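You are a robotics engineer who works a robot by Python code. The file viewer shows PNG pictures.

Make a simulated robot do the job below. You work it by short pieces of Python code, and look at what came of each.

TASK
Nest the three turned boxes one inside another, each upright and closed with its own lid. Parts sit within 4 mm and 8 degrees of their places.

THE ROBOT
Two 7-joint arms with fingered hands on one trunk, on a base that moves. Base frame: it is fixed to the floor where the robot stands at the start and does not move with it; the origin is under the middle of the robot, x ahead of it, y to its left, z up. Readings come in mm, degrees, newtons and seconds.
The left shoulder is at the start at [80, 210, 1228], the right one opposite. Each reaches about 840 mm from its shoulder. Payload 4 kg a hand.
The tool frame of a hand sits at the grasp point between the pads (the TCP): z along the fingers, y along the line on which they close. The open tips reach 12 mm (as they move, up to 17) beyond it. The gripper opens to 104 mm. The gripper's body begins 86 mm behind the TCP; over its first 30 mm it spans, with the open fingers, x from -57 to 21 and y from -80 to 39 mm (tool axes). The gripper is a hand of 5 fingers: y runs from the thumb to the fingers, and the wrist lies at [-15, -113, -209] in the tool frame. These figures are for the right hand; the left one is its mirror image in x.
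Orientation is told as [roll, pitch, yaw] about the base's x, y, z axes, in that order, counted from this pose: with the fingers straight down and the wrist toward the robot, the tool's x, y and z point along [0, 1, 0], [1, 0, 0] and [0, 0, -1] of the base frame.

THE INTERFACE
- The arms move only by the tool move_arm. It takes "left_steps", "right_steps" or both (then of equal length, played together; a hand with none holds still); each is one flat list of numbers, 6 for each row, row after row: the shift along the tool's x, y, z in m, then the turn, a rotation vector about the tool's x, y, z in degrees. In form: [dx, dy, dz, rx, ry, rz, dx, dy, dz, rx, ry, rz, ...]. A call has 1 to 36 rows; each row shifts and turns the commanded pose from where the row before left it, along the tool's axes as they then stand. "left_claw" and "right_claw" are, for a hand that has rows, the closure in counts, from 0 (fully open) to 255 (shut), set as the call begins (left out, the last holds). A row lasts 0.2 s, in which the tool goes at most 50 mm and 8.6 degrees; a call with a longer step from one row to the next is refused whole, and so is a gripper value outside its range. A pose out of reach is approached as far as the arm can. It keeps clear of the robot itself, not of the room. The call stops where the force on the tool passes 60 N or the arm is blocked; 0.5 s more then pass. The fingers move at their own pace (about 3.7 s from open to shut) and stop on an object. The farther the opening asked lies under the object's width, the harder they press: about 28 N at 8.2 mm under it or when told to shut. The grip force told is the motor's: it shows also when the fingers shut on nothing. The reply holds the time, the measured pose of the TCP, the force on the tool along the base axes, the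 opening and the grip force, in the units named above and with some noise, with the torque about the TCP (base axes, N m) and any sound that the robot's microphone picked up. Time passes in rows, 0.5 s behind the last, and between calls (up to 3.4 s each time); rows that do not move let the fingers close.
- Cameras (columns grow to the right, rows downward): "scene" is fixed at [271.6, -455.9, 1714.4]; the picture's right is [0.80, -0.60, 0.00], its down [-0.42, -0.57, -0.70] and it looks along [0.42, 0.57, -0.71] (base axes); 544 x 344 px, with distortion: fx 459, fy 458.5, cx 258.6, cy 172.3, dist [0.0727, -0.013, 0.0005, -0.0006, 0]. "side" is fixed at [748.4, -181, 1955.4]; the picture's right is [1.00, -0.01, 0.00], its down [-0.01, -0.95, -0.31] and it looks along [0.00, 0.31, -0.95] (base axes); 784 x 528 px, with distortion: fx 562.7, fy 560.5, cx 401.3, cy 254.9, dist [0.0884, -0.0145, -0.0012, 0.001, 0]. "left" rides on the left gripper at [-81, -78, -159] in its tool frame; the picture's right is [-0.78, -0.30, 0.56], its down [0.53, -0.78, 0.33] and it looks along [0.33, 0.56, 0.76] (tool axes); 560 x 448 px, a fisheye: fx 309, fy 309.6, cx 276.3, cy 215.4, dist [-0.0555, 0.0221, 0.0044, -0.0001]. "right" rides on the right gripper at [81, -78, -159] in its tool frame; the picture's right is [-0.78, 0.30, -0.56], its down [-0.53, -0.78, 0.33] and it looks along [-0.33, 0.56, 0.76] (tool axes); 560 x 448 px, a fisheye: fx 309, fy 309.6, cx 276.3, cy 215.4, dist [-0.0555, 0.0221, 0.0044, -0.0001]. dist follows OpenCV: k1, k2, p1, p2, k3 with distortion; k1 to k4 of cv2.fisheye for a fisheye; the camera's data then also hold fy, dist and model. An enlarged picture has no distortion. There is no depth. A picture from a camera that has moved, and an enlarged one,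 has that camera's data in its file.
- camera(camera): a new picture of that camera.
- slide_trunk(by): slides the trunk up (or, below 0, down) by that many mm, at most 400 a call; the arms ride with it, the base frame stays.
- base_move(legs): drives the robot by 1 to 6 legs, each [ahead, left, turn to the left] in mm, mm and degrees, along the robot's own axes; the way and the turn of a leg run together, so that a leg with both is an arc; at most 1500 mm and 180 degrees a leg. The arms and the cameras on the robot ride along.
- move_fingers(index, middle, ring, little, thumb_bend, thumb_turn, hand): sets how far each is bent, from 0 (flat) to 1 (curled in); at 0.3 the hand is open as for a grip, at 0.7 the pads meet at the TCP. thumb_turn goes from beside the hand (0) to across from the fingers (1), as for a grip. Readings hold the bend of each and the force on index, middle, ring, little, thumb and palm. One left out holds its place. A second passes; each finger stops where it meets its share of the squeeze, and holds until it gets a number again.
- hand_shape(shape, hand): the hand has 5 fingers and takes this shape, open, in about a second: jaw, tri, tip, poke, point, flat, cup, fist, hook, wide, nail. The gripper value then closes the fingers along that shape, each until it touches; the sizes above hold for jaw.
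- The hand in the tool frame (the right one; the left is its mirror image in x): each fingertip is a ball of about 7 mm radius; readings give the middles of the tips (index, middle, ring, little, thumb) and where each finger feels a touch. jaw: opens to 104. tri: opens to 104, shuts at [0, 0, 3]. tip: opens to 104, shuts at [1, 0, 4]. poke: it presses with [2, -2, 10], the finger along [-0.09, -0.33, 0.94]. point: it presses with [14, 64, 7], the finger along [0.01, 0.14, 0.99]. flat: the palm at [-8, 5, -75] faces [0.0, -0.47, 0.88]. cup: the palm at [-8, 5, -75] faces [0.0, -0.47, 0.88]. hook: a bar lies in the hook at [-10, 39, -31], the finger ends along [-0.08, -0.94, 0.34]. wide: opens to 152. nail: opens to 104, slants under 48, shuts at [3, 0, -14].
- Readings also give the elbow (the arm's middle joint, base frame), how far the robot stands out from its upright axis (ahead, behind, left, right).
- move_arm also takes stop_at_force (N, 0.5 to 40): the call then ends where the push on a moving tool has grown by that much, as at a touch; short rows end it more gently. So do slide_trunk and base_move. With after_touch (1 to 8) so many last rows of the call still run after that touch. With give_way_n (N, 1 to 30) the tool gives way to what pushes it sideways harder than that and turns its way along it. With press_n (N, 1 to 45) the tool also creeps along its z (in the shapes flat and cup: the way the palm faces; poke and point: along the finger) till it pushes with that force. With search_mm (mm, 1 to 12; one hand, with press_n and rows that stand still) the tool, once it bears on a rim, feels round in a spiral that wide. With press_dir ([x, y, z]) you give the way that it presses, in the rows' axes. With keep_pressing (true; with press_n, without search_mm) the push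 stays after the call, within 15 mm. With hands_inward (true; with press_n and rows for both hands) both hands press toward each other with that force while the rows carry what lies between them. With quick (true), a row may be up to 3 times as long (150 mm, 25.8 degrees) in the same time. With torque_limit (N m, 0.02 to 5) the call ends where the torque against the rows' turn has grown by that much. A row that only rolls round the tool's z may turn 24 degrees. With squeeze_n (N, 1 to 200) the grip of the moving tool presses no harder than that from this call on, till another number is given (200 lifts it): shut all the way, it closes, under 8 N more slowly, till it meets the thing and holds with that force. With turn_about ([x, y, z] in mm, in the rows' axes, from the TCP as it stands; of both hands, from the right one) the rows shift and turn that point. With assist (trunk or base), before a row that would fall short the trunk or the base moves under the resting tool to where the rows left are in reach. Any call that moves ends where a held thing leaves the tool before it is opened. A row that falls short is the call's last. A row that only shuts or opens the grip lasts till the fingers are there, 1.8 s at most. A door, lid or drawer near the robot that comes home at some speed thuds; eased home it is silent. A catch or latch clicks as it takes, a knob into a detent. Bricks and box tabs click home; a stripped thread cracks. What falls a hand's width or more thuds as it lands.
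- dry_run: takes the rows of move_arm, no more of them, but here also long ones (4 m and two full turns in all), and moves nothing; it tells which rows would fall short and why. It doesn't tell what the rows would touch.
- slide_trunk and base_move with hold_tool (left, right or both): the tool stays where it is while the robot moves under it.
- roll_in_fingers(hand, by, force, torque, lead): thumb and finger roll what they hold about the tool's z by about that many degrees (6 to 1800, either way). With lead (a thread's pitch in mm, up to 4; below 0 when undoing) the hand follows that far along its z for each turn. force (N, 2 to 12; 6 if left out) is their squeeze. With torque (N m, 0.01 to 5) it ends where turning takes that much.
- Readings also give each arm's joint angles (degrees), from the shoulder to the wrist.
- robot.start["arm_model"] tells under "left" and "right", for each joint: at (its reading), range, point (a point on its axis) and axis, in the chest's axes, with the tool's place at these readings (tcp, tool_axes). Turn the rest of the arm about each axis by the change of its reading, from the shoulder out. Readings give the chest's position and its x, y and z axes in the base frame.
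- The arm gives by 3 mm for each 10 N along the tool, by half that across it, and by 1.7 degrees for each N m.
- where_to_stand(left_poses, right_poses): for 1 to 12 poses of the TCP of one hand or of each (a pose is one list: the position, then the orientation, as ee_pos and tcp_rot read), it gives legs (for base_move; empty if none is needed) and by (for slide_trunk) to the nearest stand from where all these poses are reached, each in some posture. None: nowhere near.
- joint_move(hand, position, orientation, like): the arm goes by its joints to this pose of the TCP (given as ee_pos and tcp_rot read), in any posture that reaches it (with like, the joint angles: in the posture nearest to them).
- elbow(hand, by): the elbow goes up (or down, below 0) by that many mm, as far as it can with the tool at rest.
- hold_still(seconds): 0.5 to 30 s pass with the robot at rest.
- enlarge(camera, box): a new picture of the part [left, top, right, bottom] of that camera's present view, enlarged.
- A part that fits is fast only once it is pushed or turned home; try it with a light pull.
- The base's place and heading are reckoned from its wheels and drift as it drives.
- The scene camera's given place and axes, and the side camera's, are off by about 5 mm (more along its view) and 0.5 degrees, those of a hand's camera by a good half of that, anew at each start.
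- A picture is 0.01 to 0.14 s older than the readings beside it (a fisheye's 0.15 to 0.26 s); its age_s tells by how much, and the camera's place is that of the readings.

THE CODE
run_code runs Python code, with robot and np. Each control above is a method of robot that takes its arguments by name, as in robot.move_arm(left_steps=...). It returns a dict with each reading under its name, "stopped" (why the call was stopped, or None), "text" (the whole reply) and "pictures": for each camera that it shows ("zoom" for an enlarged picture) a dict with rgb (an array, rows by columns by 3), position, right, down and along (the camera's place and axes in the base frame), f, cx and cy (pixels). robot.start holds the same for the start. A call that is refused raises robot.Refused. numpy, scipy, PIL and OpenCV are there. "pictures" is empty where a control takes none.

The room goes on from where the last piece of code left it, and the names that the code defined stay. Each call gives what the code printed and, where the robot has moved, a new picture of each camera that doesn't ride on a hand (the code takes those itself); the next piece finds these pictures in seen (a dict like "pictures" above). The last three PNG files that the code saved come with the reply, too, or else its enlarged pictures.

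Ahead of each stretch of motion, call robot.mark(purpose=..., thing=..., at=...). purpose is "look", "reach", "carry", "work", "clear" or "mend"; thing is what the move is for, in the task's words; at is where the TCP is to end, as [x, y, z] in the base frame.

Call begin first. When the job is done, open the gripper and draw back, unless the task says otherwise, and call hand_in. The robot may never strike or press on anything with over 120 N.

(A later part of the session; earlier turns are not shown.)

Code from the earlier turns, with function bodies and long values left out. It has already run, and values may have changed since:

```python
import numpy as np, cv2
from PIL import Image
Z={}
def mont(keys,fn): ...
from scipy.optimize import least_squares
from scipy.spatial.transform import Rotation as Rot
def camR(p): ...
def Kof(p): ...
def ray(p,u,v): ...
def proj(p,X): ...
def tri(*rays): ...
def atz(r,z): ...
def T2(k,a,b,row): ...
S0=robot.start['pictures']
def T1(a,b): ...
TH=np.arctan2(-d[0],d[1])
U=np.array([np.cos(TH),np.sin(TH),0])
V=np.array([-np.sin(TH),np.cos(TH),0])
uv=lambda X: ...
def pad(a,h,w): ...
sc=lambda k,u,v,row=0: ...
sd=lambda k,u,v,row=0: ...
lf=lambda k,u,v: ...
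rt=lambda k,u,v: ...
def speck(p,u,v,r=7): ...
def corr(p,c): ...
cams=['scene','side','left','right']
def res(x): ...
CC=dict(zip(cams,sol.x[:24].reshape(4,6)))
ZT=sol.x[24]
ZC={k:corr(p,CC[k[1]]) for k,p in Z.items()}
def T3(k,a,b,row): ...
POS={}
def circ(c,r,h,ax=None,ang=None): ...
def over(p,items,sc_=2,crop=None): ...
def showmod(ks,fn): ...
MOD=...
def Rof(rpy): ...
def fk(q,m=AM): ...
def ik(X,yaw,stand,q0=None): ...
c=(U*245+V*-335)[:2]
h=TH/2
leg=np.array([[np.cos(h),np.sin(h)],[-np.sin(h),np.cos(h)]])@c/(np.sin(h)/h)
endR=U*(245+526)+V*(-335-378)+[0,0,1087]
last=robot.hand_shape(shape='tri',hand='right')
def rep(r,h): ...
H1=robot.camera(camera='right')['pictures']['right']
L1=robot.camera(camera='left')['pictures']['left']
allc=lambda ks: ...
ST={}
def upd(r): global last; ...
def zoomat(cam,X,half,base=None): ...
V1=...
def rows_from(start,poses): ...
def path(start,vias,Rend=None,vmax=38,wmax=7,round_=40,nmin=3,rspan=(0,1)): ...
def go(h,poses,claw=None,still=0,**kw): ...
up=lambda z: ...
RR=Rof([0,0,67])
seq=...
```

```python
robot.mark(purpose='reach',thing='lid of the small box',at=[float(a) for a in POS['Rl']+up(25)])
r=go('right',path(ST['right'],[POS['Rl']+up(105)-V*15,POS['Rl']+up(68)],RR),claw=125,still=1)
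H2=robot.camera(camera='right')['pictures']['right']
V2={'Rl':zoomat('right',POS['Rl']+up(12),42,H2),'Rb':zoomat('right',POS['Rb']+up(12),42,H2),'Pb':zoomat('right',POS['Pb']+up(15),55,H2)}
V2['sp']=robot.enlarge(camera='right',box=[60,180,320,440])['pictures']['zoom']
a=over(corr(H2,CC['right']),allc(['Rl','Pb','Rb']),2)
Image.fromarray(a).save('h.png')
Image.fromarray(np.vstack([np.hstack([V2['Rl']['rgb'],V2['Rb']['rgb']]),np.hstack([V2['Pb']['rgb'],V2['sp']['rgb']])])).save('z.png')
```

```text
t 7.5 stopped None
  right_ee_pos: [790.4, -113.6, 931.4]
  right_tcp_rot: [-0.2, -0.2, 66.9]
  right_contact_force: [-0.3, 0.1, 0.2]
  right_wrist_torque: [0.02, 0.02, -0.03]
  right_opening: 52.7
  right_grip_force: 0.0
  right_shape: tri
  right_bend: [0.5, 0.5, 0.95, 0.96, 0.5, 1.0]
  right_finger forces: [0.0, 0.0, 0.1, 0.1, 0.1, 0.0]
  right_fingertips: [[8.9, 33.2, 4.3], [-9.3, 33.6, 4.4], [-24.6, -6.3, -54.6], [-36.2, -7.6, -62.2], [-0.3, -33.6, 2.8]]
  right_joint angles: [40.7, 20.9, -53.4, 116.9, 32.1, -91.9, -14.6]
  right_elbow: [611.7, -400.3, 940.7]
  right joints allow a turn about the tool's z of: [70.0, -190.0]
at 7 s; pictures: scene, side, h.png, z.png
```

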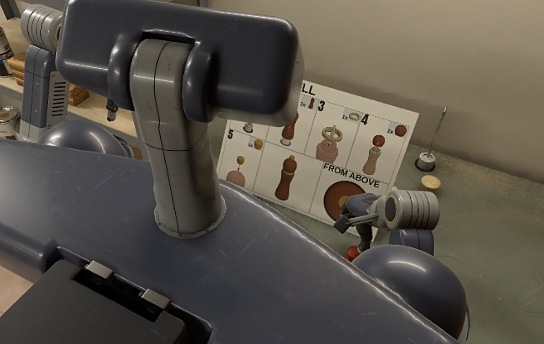

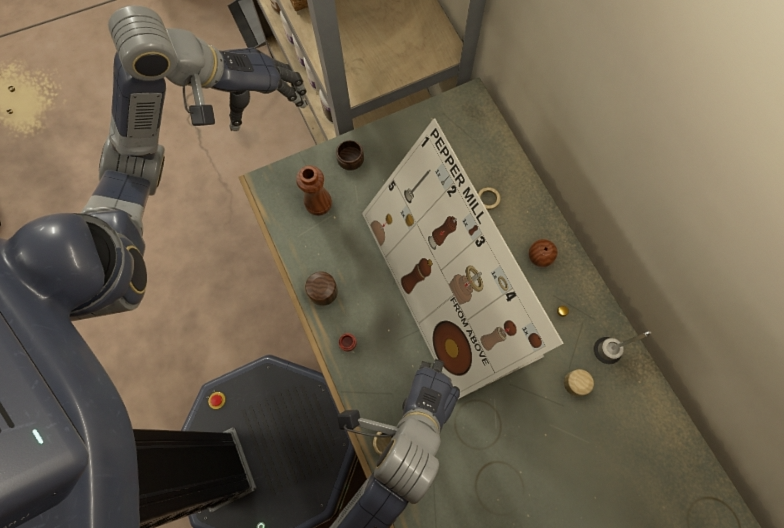

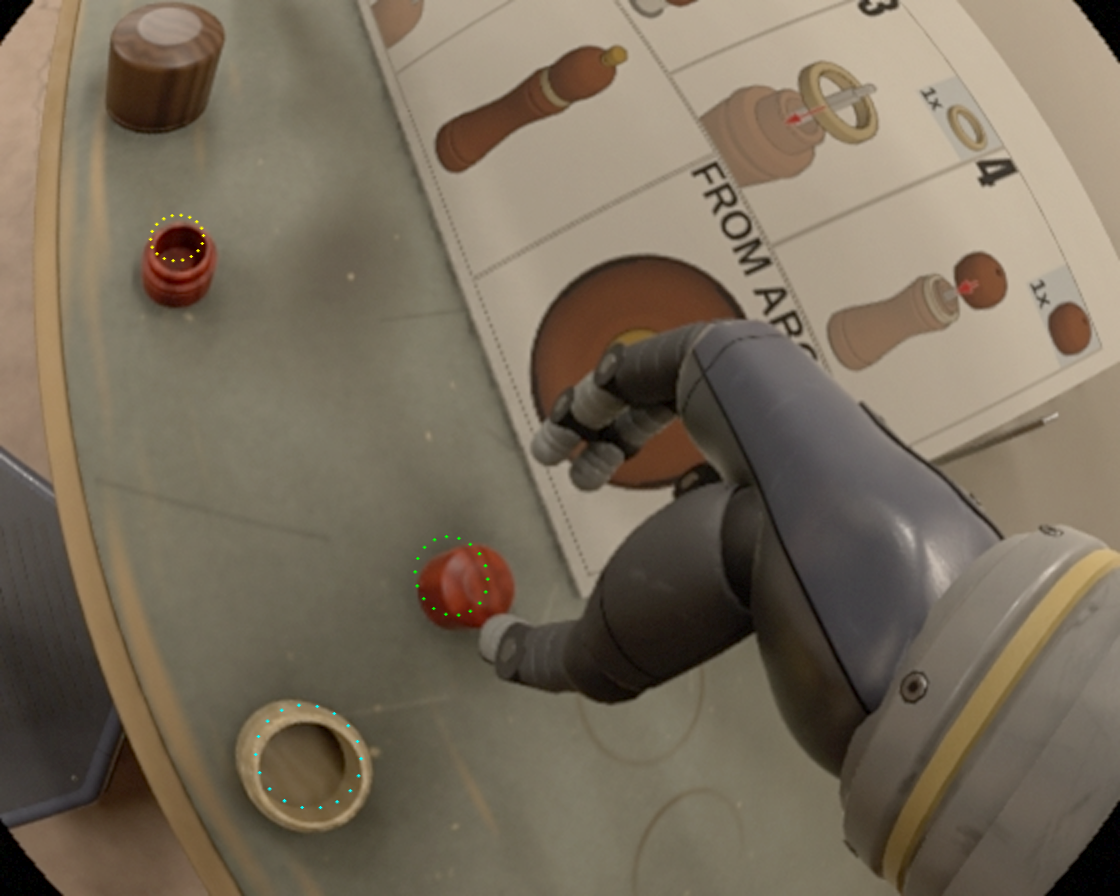

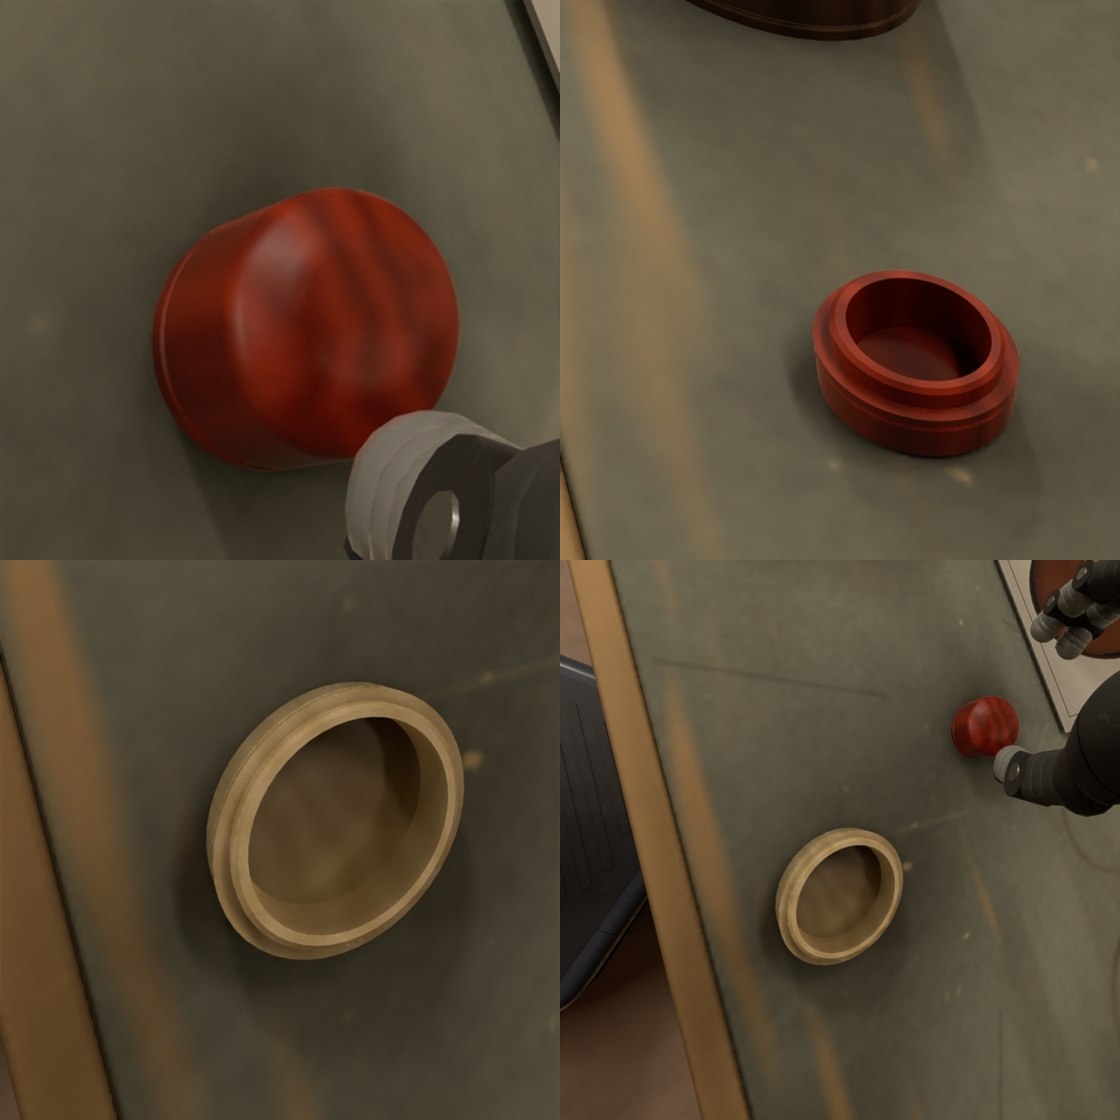

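```python
def tiles(cam,boxes): return [robot.enlarge(camera=cam,box=b)['pictures']['zoom'] for b in boxes]
def detect(p,cp,thr=3.0):
    g=p['rgb'].astype(np.float32);y=(g[...,0]+g[...,1])/2
    H,W=y.shape;Xc=atz(ray(cp,W/2,H/2),ZT);pp=proj(cp,[Xc,Xc+[1,0,0],Xc+[0,1,0]]);k=np.sqrt(abs(np.linalg.det(pp[1:]-pp[0])))
    sg=max(1.2,.9*k);d=cv2.GaussianBlur(y,(0,0),sg)-cv2.GaussianBlur(y,(0,0),sg*2.5)
    b=cv2.GaussianBlur(g,(0,0),1.5);green=(b[...,1]>b[...,0]*.93)&(b[...,1]>45)&(b[...,2]<b[...,1]*.93)
    mx=cv2.dilate(d,np.ones((int(sg*6)|1,)*2));out=[];r=int(sg*5)+1
    for v,u in zip(*np.where((d==mx)&(d>thr))):
        if u<r+2 or v<r+2 or u>=W-r-2 or v>=H-r-2: continue
        w=green[v-r:v+r+1,u-r:u+r+1];yy=y[v-r:v+r+1,u-r:u+r+1]
        if np.r_[w[0],w[-1],w[:,0],w[:,-1]].mean()<.95 or np.r_[yy[0],yy[-1],yy[:,0],yy[:,-1]].std()>6: continue
        Hs=np.array([[d[v,u+1]+d[v,u-1]-2*d[v,u],(d[v+1,u+1]+d[v-1,u-1]-d[v+1,u-1]-d[v-1,u+1])/4],[0,d[v+1,u]+d[v-1,u]-2*d[v,u]]]);Hs[1,0]=Hs[0,1]
        ev=np.linalg.eigvalsh(-Hs)
        if ev[0]<ev[1]*.25: continue
        o=-np.linalg.solve(Hs,[(d[v,u+1]-d[v,u-1])/2,(d[v+1,u]-d[v-1,u])/2]);out.append((u+o[0],v+o[1],k,d[v,u]))
    return out
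VIEWS=[]   # (cam, pose id, picture, after drive)
for k,p in Z.items(): VIEWS.append((k[1],k[1]+'0',p,False))
for p in tiles('side',[[250,160,370,240],[270,220,390,300],[290,290,410,370],[320,350,440,430],[450,370,570,450],[450,440,570,520],[540,340,660,420],[540,420,660,500],[320,110,440,190]]): VIEWS.append(('side','side0',p,False))
for k in('Pl','sp'):VIEWS.append(('right','r1',V1[k],True))
for k in('Db','Dl','spl'):VIEWS.append(('left','l1',V1[k],True))
for p in list(V2.values())+tiles('right',[[120,90,240,210],[130,170,250,290],[170,320,290,440],[290,330,400,440],[50,220,170,340]]):VIEWS.append(('right','r2',p,True))
DET=[detect(p,corr(p,CC[c])) for c,_,p,_ in VIEWS]
import matplotlib;matplotlib.use('Agg');import matplotlib.pyplot as plt
plt.figure(figsize=(13,13));col={'scene0':'k','side0':'b','left0':'c','right0':'m','r1':'orange','l1':'g','r2':'r'}
for (c,pid,p,_),D in zip(VIEWS,DET):
    for u,v,k,a in D:
        X=atz(ray(corr(p,CC[c]),u,v),ZT);plt.plot(X[0],X[1],'+' if pid[-1]=='0' else 'x',color=col[pid],ms=5)
plt.axis('equal');plt.tight_layout();plt.savefig('m.png',dpi=90);plt.close()
tipsW=ST['right'][0]+np.array(last['right_fingertips'])@ST['right'][1].T
F1=zoomat('right',tipsW[:2].mean(0),40,H2);F2=zoomat('right',tipsW[4],40,H2)
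def ballring(p,c,r=7):
    d=c-p['position'];d/=np.linalg.norm(d);a=np.cross(d,[0,0,1]);a/=np.linalg.norm(a);return circ(c,r,0,np.c_[a,np.cross(d,a),d])[::2]
Image.fromarray(np.hstack([over(F,[ballring(F,tipsW[i]) for i in(0,1,4)],1.5) for F in(F1,F2)])).save('z.png')
for p,X,rp in[(S0['right'],robot.start['right_ee_pos'],robot.start['right_tcp_rot']),(H1,[1000.8,-326.4,1086.3],[0,.2,24.2]),(H2,last['right_ee_pos'],last['right_tcp_rot'])]:
    R=Rof(rp);print(R.T@(p['position']-X),np.degrees(Rot.from_matrix(R.T@camR(p).T).as_rotvec()))
```

```text
Traceback (most recent call last):
  File "code13", line 25, in <module>
    import matplotlib;matplotlib.use('Agg');import matplotlib.pyplot as plt
    ^^^^^^^^^^^^^^^^^
ModuleNotFoundError: No module named 'matplotlib'
at 7 s; pictures: 062_zoom.png, 063_zoom.png, 064_zoom.png
```

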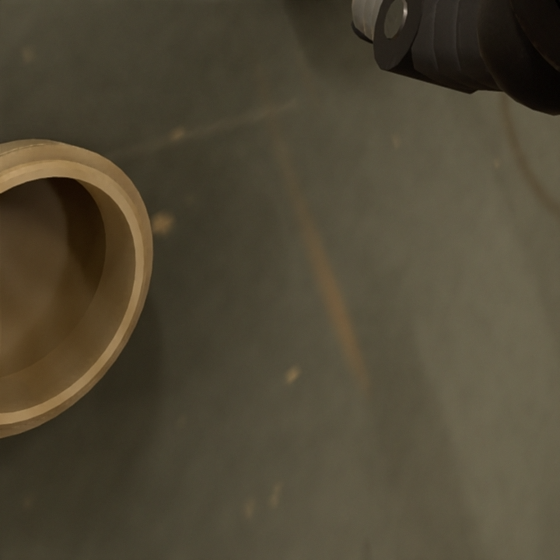

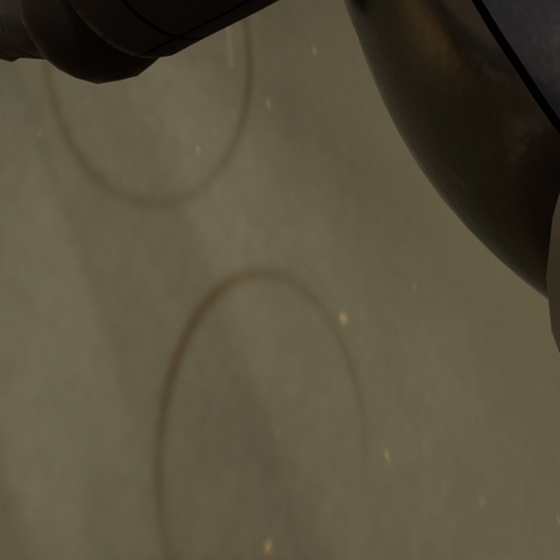

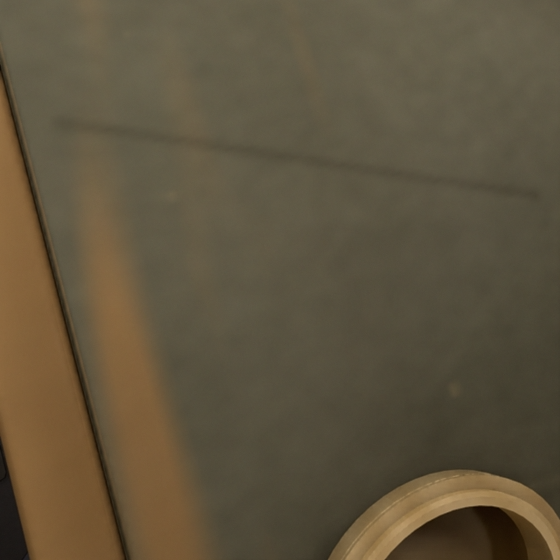

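```python
im=np.full((1400,1300,3),255,np.uint8);col={'scene0':(0,0,0),'side0':(0,0,255),'left0':(0,200,200),'right0':(200,0,200),'r1':(255,150,0),'l1':(0,160,0),'r2':(255,0,0)}
for (c,pid,p,_),D in zip(VIEWS,DET):
    for u,v,k,a in D:
        X=atz(ray(corr(p,CC[c]),u,v),ZT);cv2.drawMarker(im,(int((X[0]-450)*1.6),int((450-X[1])*1.6)),col[pid],cv2.MARKER_CROSS if pid[-1]=='0' else cv2.MARKER_TILTED_CROSS,7)
Image.fromarray(im).save('m.png')
tipsW=ST['right'][0]+np.array(last['right_fingertips'])@ST['right'][1].T
F1=zoomat('right',tipsW[:2].mean(0),40,H2);F2=zoomat('right',tipsW[4],40,H2)
def ballring(p,c,r=7):
    d=c-p['position'];d/=np.linalg.norm(d);a=np.cross(d,[0,0,1]);a/=np.linalg.norm(a);return circ(c,r,0,np.c_[a,np.cross(d,a),d])[::2]
Image.fromarray(np.hstack([over(F,[ballring(F,tipsW[i]) for i in(0,1,4)],1.5) for F in(F1,F2)])).save('z.png')
for p,X,rp in[(S0['right'],robot.start['right_ee_pos'],robot.start['right_tcp_rot']),(H1,[1000.8,-326.4,1086.3],[0,.2,24.2]),(H2,last['right_ee_pos'],last['right_tcp_rot'])]:
    R=Rof(rp);print(R.T@(p['position']-X),np.degrees(Rot.from_matrix(R.T@camR(p).T).as_rotvec()))
```

```text
[  81.    -77.98 -158.86] [-38.61  38.46 143.58]
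[  80.18  -77.23 -159.63] [-38.6   38.61 143.53]
[  80.87  -77.44 -159.65] [-38.49  38.26 143.65]
at 7 s; pictures: m.png, z.png
```

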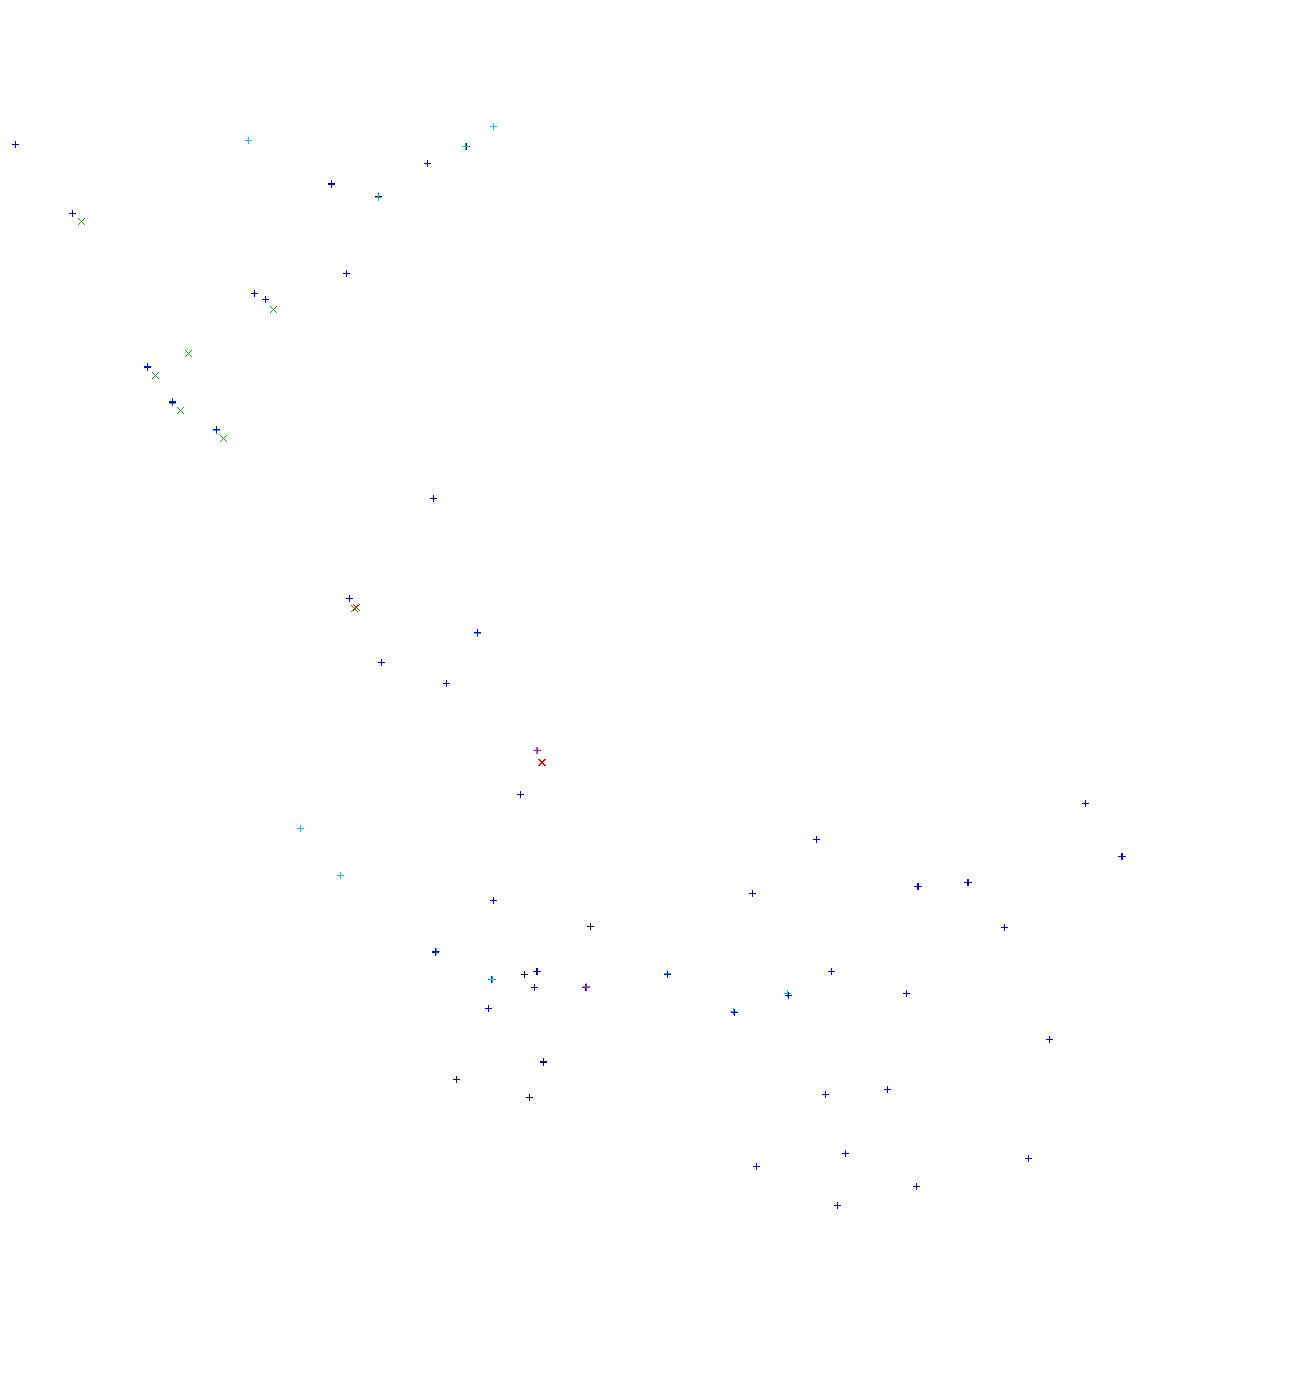

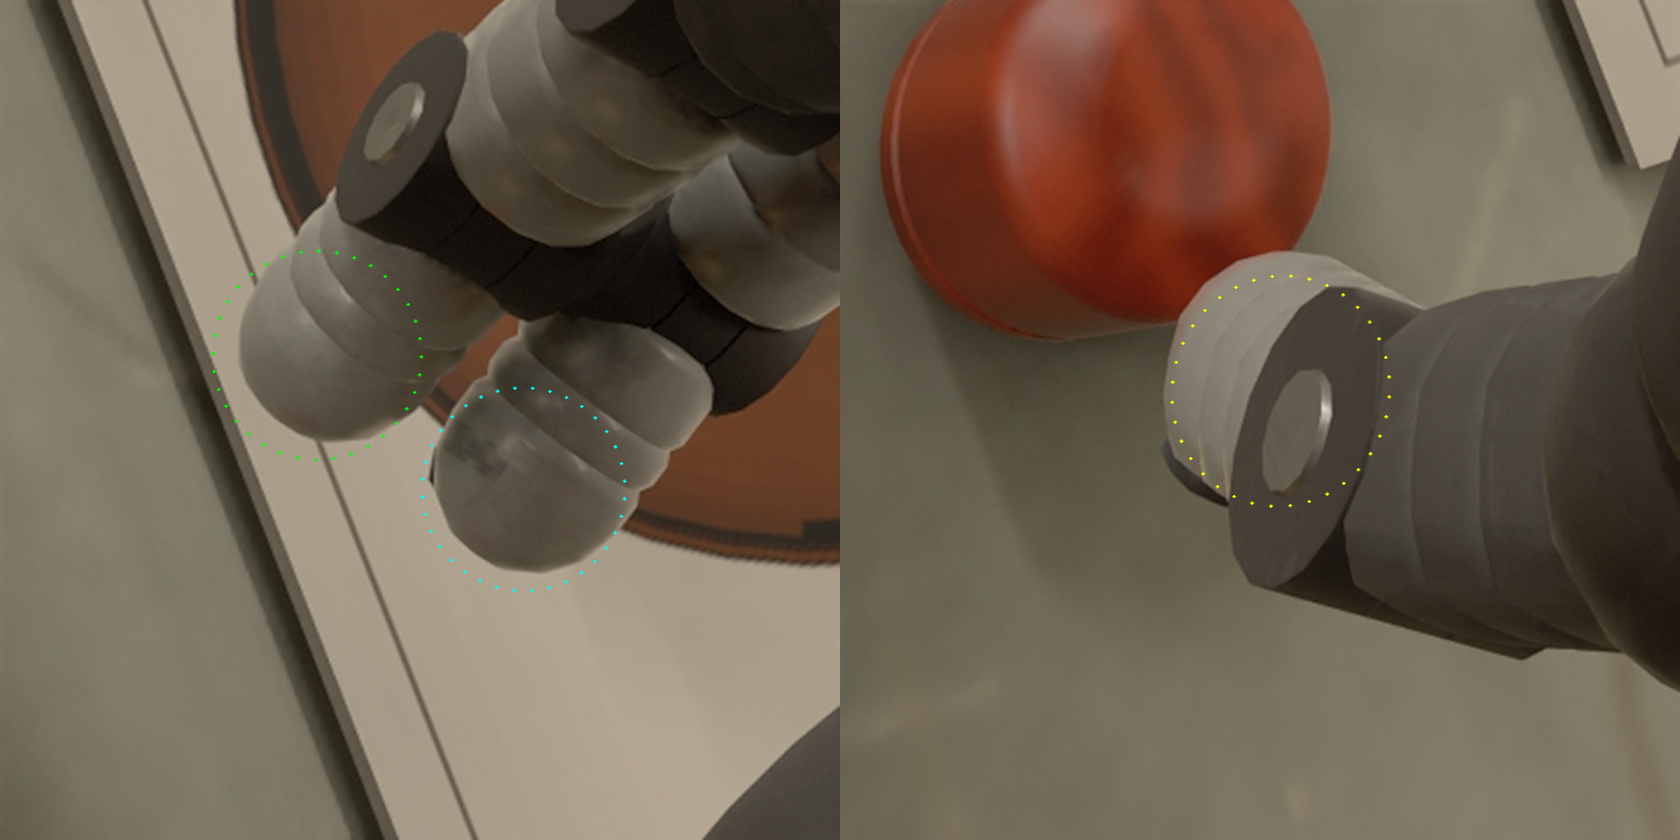

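```python
def detect(p,cp,thr=2.0):
    g=p['rgb'].astype(np.float32);y=(g[...,0]+g[...,1])/2
    H,W=y.shape;Xc=atz(ray(cp,W/2,H/2),ZT);pp=proj(cp,[Xc,Xc+[1,0,0],Xc+[0,1,0]]);k=np.sqrt(abs(np.linalg.det(pp[1:]-pp[0])))
    sg=max(1.2,.9*k);d=cv2.GaussianBlur(y,(0,0),sg)-cv2.GaussianBlur(y,(0,0),sg*2.5)
    b=cv2.GaussianBlur(g,(0,0),1.5);green=(b[...,1]>b[...,0]*.87)&(b[...,1]>40)&(b[...,2]<b[...,1]*.93)
    mx=cv2.dilate(d,np.ones((int(sg*6)|1,)*2));out=[];r=int(sg*4)+1
    for v,u in zip(*np.where((d==mx)&(d>thr))):
        if u<r+2 or v<r+2 or u>=W-r-2 or v>=H-r-2: continue
        w=green[v-r:v+r+1,u-r:u+r+1];yy=y[v-r:v+r+1,u-r:u+r+1]
        if np.r_[w[0],w[-1],w[:,0],w[:,-1]].mean()<.95 or np.r_[yy[0],yy[-1],yy[:,0],yy[:,-1]].std()>6: continue
        Hs=np.array([[d[v,u+1]+d[v,u-1]-2*d[v,u],(d[v+1,u+1]+d[v-1,u-1]-d[v+1,u-1]-d[v-1,u+1])/4],[0,d[v+1,u]+d[v-1,u]-2*d[v,u]]]);Hs[1,0]=Hs[0,1]
        ev=np.linalg.eigvalsh(-Hs)
        if ev[0]<ev[1]*.25: continue
        o=-np.linalg.solve(Hs,[(d[v,u+1]-d[v,u-1])/2,(d[v+1,u]-d[v-1,u])/2]);out.append((u+o[0],v+o[1],k,d[v,u]))
    return out
# corrections in the camera's own axes; DR takes the room frame to the frame of the present readings
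CM={c:np.r_[camR(S0[c])@CC[c][:3],camR(S0[c])@CC[c][3:]] for c in cams};DR=np.array([4.,-6.,0.]);PIV=np.array([700.,0,0])
def drift(X,D=None):
    D=DR if D is None else D
    return Rot.from_euler('z',D[2],degrees=True).apply(X-PIV)+PIV+[D[0],D[1],0]
def cal(p,c,after=True,M=None,D=None):
    m=CM[c] if M is None else M;D=DR if D is None else D
    R=camR(p);pos=p['position']+R.T@m[:3];R=Rot.from_rotvec(np.radians(m[3:])).as_matrix().T@R
    if not after or c in('scene','side'): pos=drift(pos,D);R=R@Rot.from_euler('z',D[2],degrees=True).as_matrix().T
    q=dict(p);q['position']=pos;q['right'],q['down'],q['along']=R;return q
TIPOBS=[('right',F1,tipsW[0],338/1.5,340/1.5),('right',F1,tipsW[1],535/1.5,470/1.5),('right',F2,tipsW[4],440/1.5,372/1.5)]
DET=[]
def bundle(tol=3.0):
    global CM,DR,ZT
    for c,_,p,af in VIEWS[len(DET):]: DET.append(detect(p,cal(p,c,af)))
    ob=[(i,u,v,k,atz(ray(cal(p,c,af),u,v),ZT)) for i,((c,pid,p,af),D) in enumerate(zip(VIEWS,DET)) for u,v,k,a in D]
    cl=[]
    for o in ob:
        for g in cl:
            if np.linalg.norm(np.mean([x[4] for x in g],0)-o[4])<tol: g.append(o);break
        else: cl.append([o])
    cl2=[]
    for g in cl:
        best={}
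        for o in g:
            pid=VIEWS[o[0]][1]
            if pid not in best or o[3]>best[pid][3]: best[pid]=o
        if len(best)>1: cl2.append(list(best.values()))
    byv={}
    for j,g in enumerate(cl2):
        for o in g: byv.setdefault(o[0],[]).append((j,o[1],o[2],o[3]))
    byv={i:np.array(a) for i,a in byv.items()}
    def res(x,sep=False):
        M=dict(zip(cams,x[:24].reshape(4,6)));D=x[24:27];P=np.c_[x[28:].reshape(-1,2),np.full(len(cl2),x[27])];r=[];o={}
        for i,a in byv.items():
            c,pid,p,af=VIEWS[i];e=((proj(cal(p,c,af,M[c],D),P[a[:,0].astype(int)])-a[:,1:3])/a[:,3:4]).ravel();r.append(e/.2);o.setdefault(pid,[]).extend(e)
        for c,p,X,u,v in TIPOBS:
            e=(proj(cal(p,c,True,M[c],D),X)[0]-[u,v])/10;r.append(e/.7);o.setdefault('tip',[]).extend(e)
        for c in cams: r.append(M[c]/(np.array([3,3,6,.35,.35,.35])*(1 if c in('scene','side') else .55)))
        return o if sep else np.concatenate(r)
    x0=np.r_[np.concatenate([CM[c] for c in cams]),DR,ZT,np.concatenate([np.mean([o[4] for o in g],0)[:2] for g in cl2])]
    so=least_squares(res,x0,loss='soft_l1',f_scale=2,max_nfev=25);x=so.x
    CM=dict(zip(cams,x[:24].reshape(4,6)));DR=x[24:27];ZT=x[27];sd_=np.sqrt(np.diag(np.linalg.inv(so.jac.T@so.jac)))
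    print(len(cl2),{k:(len(e)//2,round(float(np.sqrt(np.mean(np.square(e)))),2)) for k,e in res(x,True).items()});print(CM,DR,round(ZT,2),'sd',sd_[12:28])
bundle(3.5);bundle(1.5)
for k,a,b,row in [('Db',(396,216),(1214,229),0),('Dl',(403,723),(1210,766),1),('Pb',(424,227),(1219,263),0),('Pl',(427,750),(1238,790),1),('Rb',(416,229),(1220,257),0),('Rl',(424,757),(1225,790),1)]:
    for c in('scene','side'):ZC[k,c]=cal(Z[k,c],c)
    X,e=T3(k,a,b,row);POS[k]=np.r_[X[:2],ZT];print(k,X,round(X[2]-ZT,1))
mod=lambda k,c=None:[circ(POS[k] if c is None else c,r,h) for r,h in MOD[k]]
Image.fromarray(np.hstack([over(cal(V2[k],'right'),mod(k),1.8,640) for k in('Rl','Rb','Pb')])).save('z.png')
```

```text
183 {'scene0': (115, 0.23), 'left0': (53, 0.34), 'side0': (148, 0.21), 'l1': (27, 0.19), 'r2': (49, 0.74), 'right0': (45, 0.21), 'r1': (21, 0.45), 'tip': (3, 0.7)}
{'scene': array([-1.27,  2.27,  7.27, -0.04,  0.15, -0.1 ]), 'side': array([-6.57,  1.02,  6.77,  0.18,  0.14, -0.41]), 'left': array([ 9.87,  0.49,  3.76, -0.05,  0.06,  0.03]), 'right': array([-0.59,  0.44, -4.21, -0.05,  0.  , -0.5 ])} [ 8.41 -8.36 -0.64] 864.06 sd [0.83 0.65 1.26 0.05 0.04 0.06 0.42 0.36 0.99 0.04 0.03 0.06 0.55 0.71 0.02 1.16]
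190 {'scene0': (114, 0.16), 'left0': (51, 0.25), 'side0': (162, 0.13), 'l1': (27, 0.22), 'r2': (50, 0.16), 'right0': (45, 0.21), 'r1': (47, 0.17), 'tip': (3, 0.74)}
{'scene': array([-2.82,  2.36,  6.94, -0.04,  0.24, -0.13]), 'side': array([-8.85, -3.08,  6.56, -0.03,  0.26, -0.44]), 'left': array([10.42,  0.58,  4.77,  0.  ,  0.08,  0.01]), 'right': array([-0.58,  0.67, -4.22, -0.03,  0.02, -0.49])} [ 8.53 -8.37 -0.73] 864.0 sd [0.8  0.65 1.23 0.04 0.04 0.06 0.43 0.35 0.96 0.04 0.03 0.06 0.51 0.69 0.01 1.12]
Db [653.28 384.37 895.85] 31.8
Dl [602.    91.85 909.25] 45.3
Pb [ 725.35 -193.85  890.75] 26.7
Pl [1082.08  -92.35  895.2 ] 31.2
Rb [652.97 -11.95 884.54] 20.5
Rl [ 790.69 -123.07  888.72] 24.7
at 7 s; pictures: z.png
```

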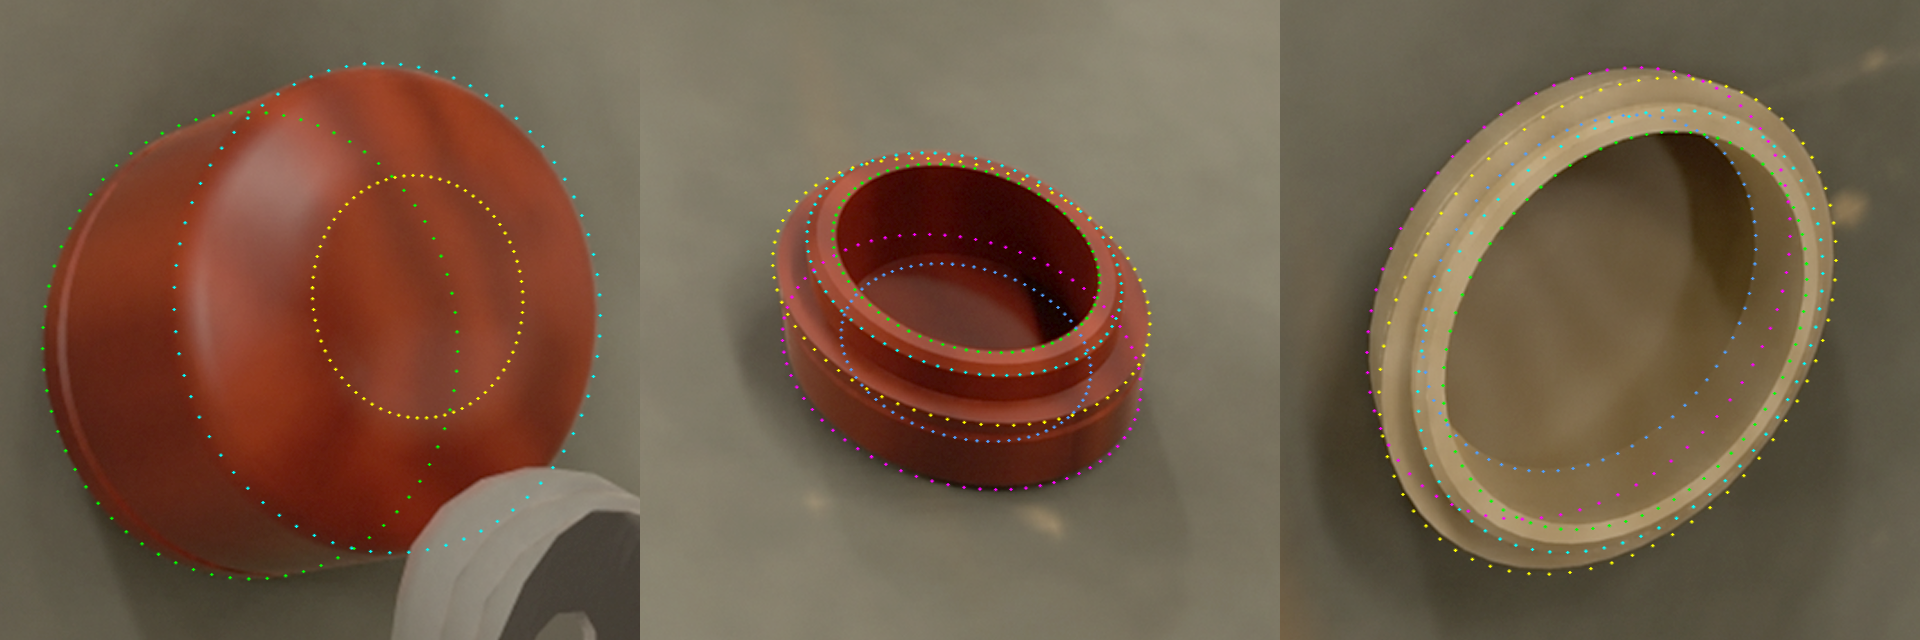

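```python
PN={}
def bundle(tol=1.5,sp=.4,sr=.12):
    global CM,DR,ZT,PN
    for c,_,p,af in VIEWS[len(DET):]: DET.append(detect(p,cal(p,c,af)))
    pids=sorted({v[1] for v in VIEWS if v[0] in('left','right')})
    ob=[(i,u,v,k,atz(ray(cal(p,c,af,CM[c]+PN.get(pid,0)),u,v),ZT)) for i,((c,pid,p,af),D) in enumerate(zip(VIEWS,DET)) for u,v,k,a in D]
    cl=[];cen=np.zeros((0,3))
    for o in ob:
        dd=np.linalg.norm(cen-o[4],axis=1)
        if len(dd) and dd.min()<tol: j=dd.argmin();cl[j].append(o);cen[j]=np.mean([x[4] for x in cl[j]],0)
        else: cl.append([o]);cen=np.vstack([cen,o[4]])
    cl2=[]
    for g in cl:
        best={}
        for o in g:
            pid=VIEWS[o[0]][1]
            if pid not in best or o[3]>best[pid][3]: best[pid]=o
        if len(best)>1: cl2.append(list(best.values()))
    byv={}
    for j,g in enumerate(cl2):
        for o in g: byv.setdefault(o[0],[]).append((j,o[1],o[2],o[3]))
    byv={i:np.array(a) for i,a in byv.items()};J=np.concatenate([a[:,0] for a in byv.values()]).astype(int);lab=np.concatenate([[VIEWS[i][1]]*len(a) for i,a in byv.items()])
    def res(x,sep=False):
        M=dict(zip(cams,x[:24].reshape(4,6)));D=x[24:27];N=dict(zip(pids,x[28:].reshape(-1,6)));XY=[]
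        for i,a in byv.items():
            c,pid,p,af=VIEWS[i];q=cal(p,c,af,M[c]+N.get(pid,0),D)
            d=np.c_[(a[:,1]-p['cx'])/p['f'],(a[:,2]-p['cy'])/p['f'],np.ones(len(a))]@np.array([q['right'],q['down'],q['along']])
            XY.append((q['position']+d*((x[27]-q['position'][2])/d[:,2:]))[:,:2])
        XY=np.vstack(XY);m=np.c_[np.bincount(J,XY[:,0]),np.bincount(J,XY[:,1])]/np.bincount(J)[:,None];E=XY-m[J];r=[E.ravel()/.25];te=[]
        for c,p,X,u,v in TIPOBS: te.append((proj(cal(p,c,True,M[c],D),X)[0]-[u,v])/10);r.append(te[-1]/.8)
        for c in cams: r.append(M[c]/(np.array([3,3,6,.35,.35,.35])*(1 if c in('scene','side') else .55)))
        r.append((x[28:].reshape(-1,6)/[sp,sp,sp,sr,sr,sr]).ravel())
        return ({str(k):(int((lab==k).sum()),round(float(np.sqrt((E[lab==k]**2).mean())),2)) for k in set(lab)},np.array(te).ravel()) if sep else np.concatenate(r)
    x0=np.r_[np.concatenate([CM[c] for c in cams]),DR,ZT,np.concatenate([PN.get(p,np.zeros(6)) for p in pids])]
    so=least_squares(res,x0,loss='soft_l1',f_scale=3,max_nfev=20);x=so.x
    CM=dict(zip(cams,x[:24].reshape(4,6)));DR=x[24:27];ZT=x[27];PN=dict(zip(pids,x[28:].reshape(-1,6)));sd_=np.sqrt(np.diag(np.linalg.inv(so.jac.T@so.jac)))
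    print(len(cl2),res(x,True));print(CM,DR,round(ZT,2),'\nsd',sd_[12:28]);print(PN)
def repos(ks):
  for k,a,b,row in [('Db',(396,216),(1214,229),0),('Dl',(403,723),(1210,766),1),('Pb',(424,227),(1219,263),0),('Pl',(427,750),(1238,790),1),('Rb',(416,229),(1220,257),0),('Rl',(424,757),(1225,790),1)]:
    if k not in ks: continue
    for c in('scene','side'):ZC[k,c]=cal(Z[k,c],c)
    X,e=T3(k,a,b,row);POS[k]=np.r_[X[:2],ZT];print(k,X,round(X[2]-ZT,1))
bundle();repos(POS)
```

```text
190 ({'left0': (51, 0.2), 'right0': (45, 0.18), 'r2': (50, 0.13), 'scene0': (114, 0.15), 'side0': (162, 0.12), 'r1': (48, 0.16), 'l1': (27, 0.12)}, array([-0.92,  0.56, -0.52,  0.78,  0.48, -0.15]))
{'scene': array([-0.34,  0.52,  4.4 , -0.01,  0.25,  0.11]), 'side': array([-1.47,  1.96,  1.95,  0.31,  0.15, -0.17]), 'left': array([4.33, 1.24, 5.73, 0.13, 0.08, 0.14]), 'right': array([-0.53,  0.07, -2.44, -0.07,  0.  , -0.26])} [ 5.55 -6.92 -0.67] 861.74 
sd [1.24 1.04 1.6  0.1  0.09 0.1  0.5  0.49 1.39 0.08 0.08 0.09 0.97 1.03 0.08 1.65]
{'l1': array([ 0.01, -0.16, -0.17,  0.09,  0.04, -0.02]), 'left0': array([ 0.19,  0.24,  0.25, -0.04, -0.01,  0.08]), 'r1': array([ 0.18,  0.01, -0.21, -0.01,  0.01, -0.04]), 'r2': array([-0.04, -0.23,  0.03,  0.06,  0.07, -0.1 ]), 'right0': array([ 0.04, -0.06,  0.13,  0.01, -0.  ,  0.04])}
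Db [655.45 390.52 894.21] 32.5
Dl [603.06  95.52 907.61] 45.9
Pb [ 726.37 -192.31  888.37] 26.6
Pl [1084.89  -91.38  893.13] 31.4
Rb [654.03  -9.05 882.49] 20.8
Rl [ 792.22 -121.32  886.49] 24.7
at 7 s; pictures: none, as the robot has not moved
```

```python
tgt=POS['Rl']+up(20)
robot.mark(purpose='reach',thing='lid of the small box',at=[float(a) for a in tgt])
r=go('right',path(ST['right'],[tgt+up(25),tgt],RR,vmax=16,round_=12),still=1)
H3=robot.camera(camera='right')['pictures']['right']
V3={'Rl':zoomat('right',POS['Rl']+up(12),55,H3),'Rb':zoomat('right',POS['Rb']+up(12),42,H3),'Pb':zoomat('right',POS['Pb']+up(15),60,H3)}
for p in list(V3.values())+tiles('right',[[120,70,240,190],[130,160,250,280],[170,320,290,440],[290,330,400,440],[50,220,170,340]]):VIEWS.append(('right','r3',p,True))
bundle();repos(POS)
tipsW=ST['right'][0]+np.array(last['right_fingertips'])@ST['right'][1].T
p=cal(V3['Rl'],'right')
Image.fromarray(over(p,mod('Rl')+[ballring(p,tipsW[i]) for i in(0,1,4)],1.8)).save('z.png')
```

```text
t 8.6 stopped None
  right_ee_pos: [791.4, -120.7, 883.2]
  right_tcp_rot: [0.0, 0.4, 66.9]
  right_contact_force: [-0.1, 0.0, -0.4]
  right_wrist_torque: [0.04, 0.01, 0.01]
  right_opening: 52.7
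  right_grip_force: 0.1
  right_shape: tri
  right_bend: [0.5, 0.5, 0.95, 0.96, 0.5, 1.0]
  right_finger forces: [0.0, 0.0, 0.1, 0.0, 0.1, 0.0]
  right_fingertips: [[8.9, 33.2, 4.3], [-9.3, 33.6, 4.4], [-24.6, -6.3, -54.6], [-36.2, -7.6, -62.2], [-0.3, -33.6, 2.8]]
  right_joint angles: [46.1, 10.9, -54.9, 112.9, 27.2, -86.1, -25.6]
  right_elbow: [563.7, -388.3, 931.1]
  right joints allow a turn about the tool's z of: [90.0, -190.0]
191 ({'left0': (51, 0.2), 'right0': (45, 0.19), 'r2': (51, 0.14), 'scene0': (114, 0.15), 'side0': (162, 0.12), 'r3': (6, 0.23), 'r1': (48, 0.16), 'l1': (27, 0.12)}, array([-0.91,  0.54, -0.5 ,  0.76,  0.55, -0.13]))
{'scene': array([-0.67,  0.38,  3.29, -0.  ,  0.3 ,  0.15]), 'side': array([-0.96,  1.54,  0.34,  0.31,  0.19, -0.13]), 'left': array([3.04, 2.02, 6.71, 0.17, 0.09, 0.18]), 'right': array([-0.69,  0.07, -2.34, -0.08,  0.04, -0.22])} [ 4.37 -6.31 -0.68] 860.35 
sd [1.16 1.03 1.59 0.1  0.09 0.1  0.5  0.48 1.37 0.08 0.08 0.09 0.91 1.04 0.08 1.59]
{'l1': array([-0.02, -0.16, -0.14,  0.1 ,  0.03, -0.01]), 'left0': array([ 0.17,  0.28,  0.23, -0.04,  0.  ,  0.08]), 'r1': array([ 0.12, -0.03, -0.09, -0.03,  0.01, -0.03]), 'r2': array([-0.54, -0.65,  0.59,  0.04,  0.05, -0.09]), 'r3': array([ 0.53,  0.4 , -0.83,  0.07,  0.04, -0.01]), 'right0': array([ 0.04, -0.05,  0.21, -0.02, -0.01,  0.04])}
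Db [655.68 392.76 892.93] 32.6
Dl [602.81  97.02 906.36] 46.0
Pb [ 726.14 -191.74  887.07] 26.7
Pl [1085.82  -90.92  891.85] 31.5
Rb [653.81  -7.9  881.17] 20.8
Rl [ 792.25 -120.63  885.19] 24.8
at 9 s; pictures: scene, side, z.png
```

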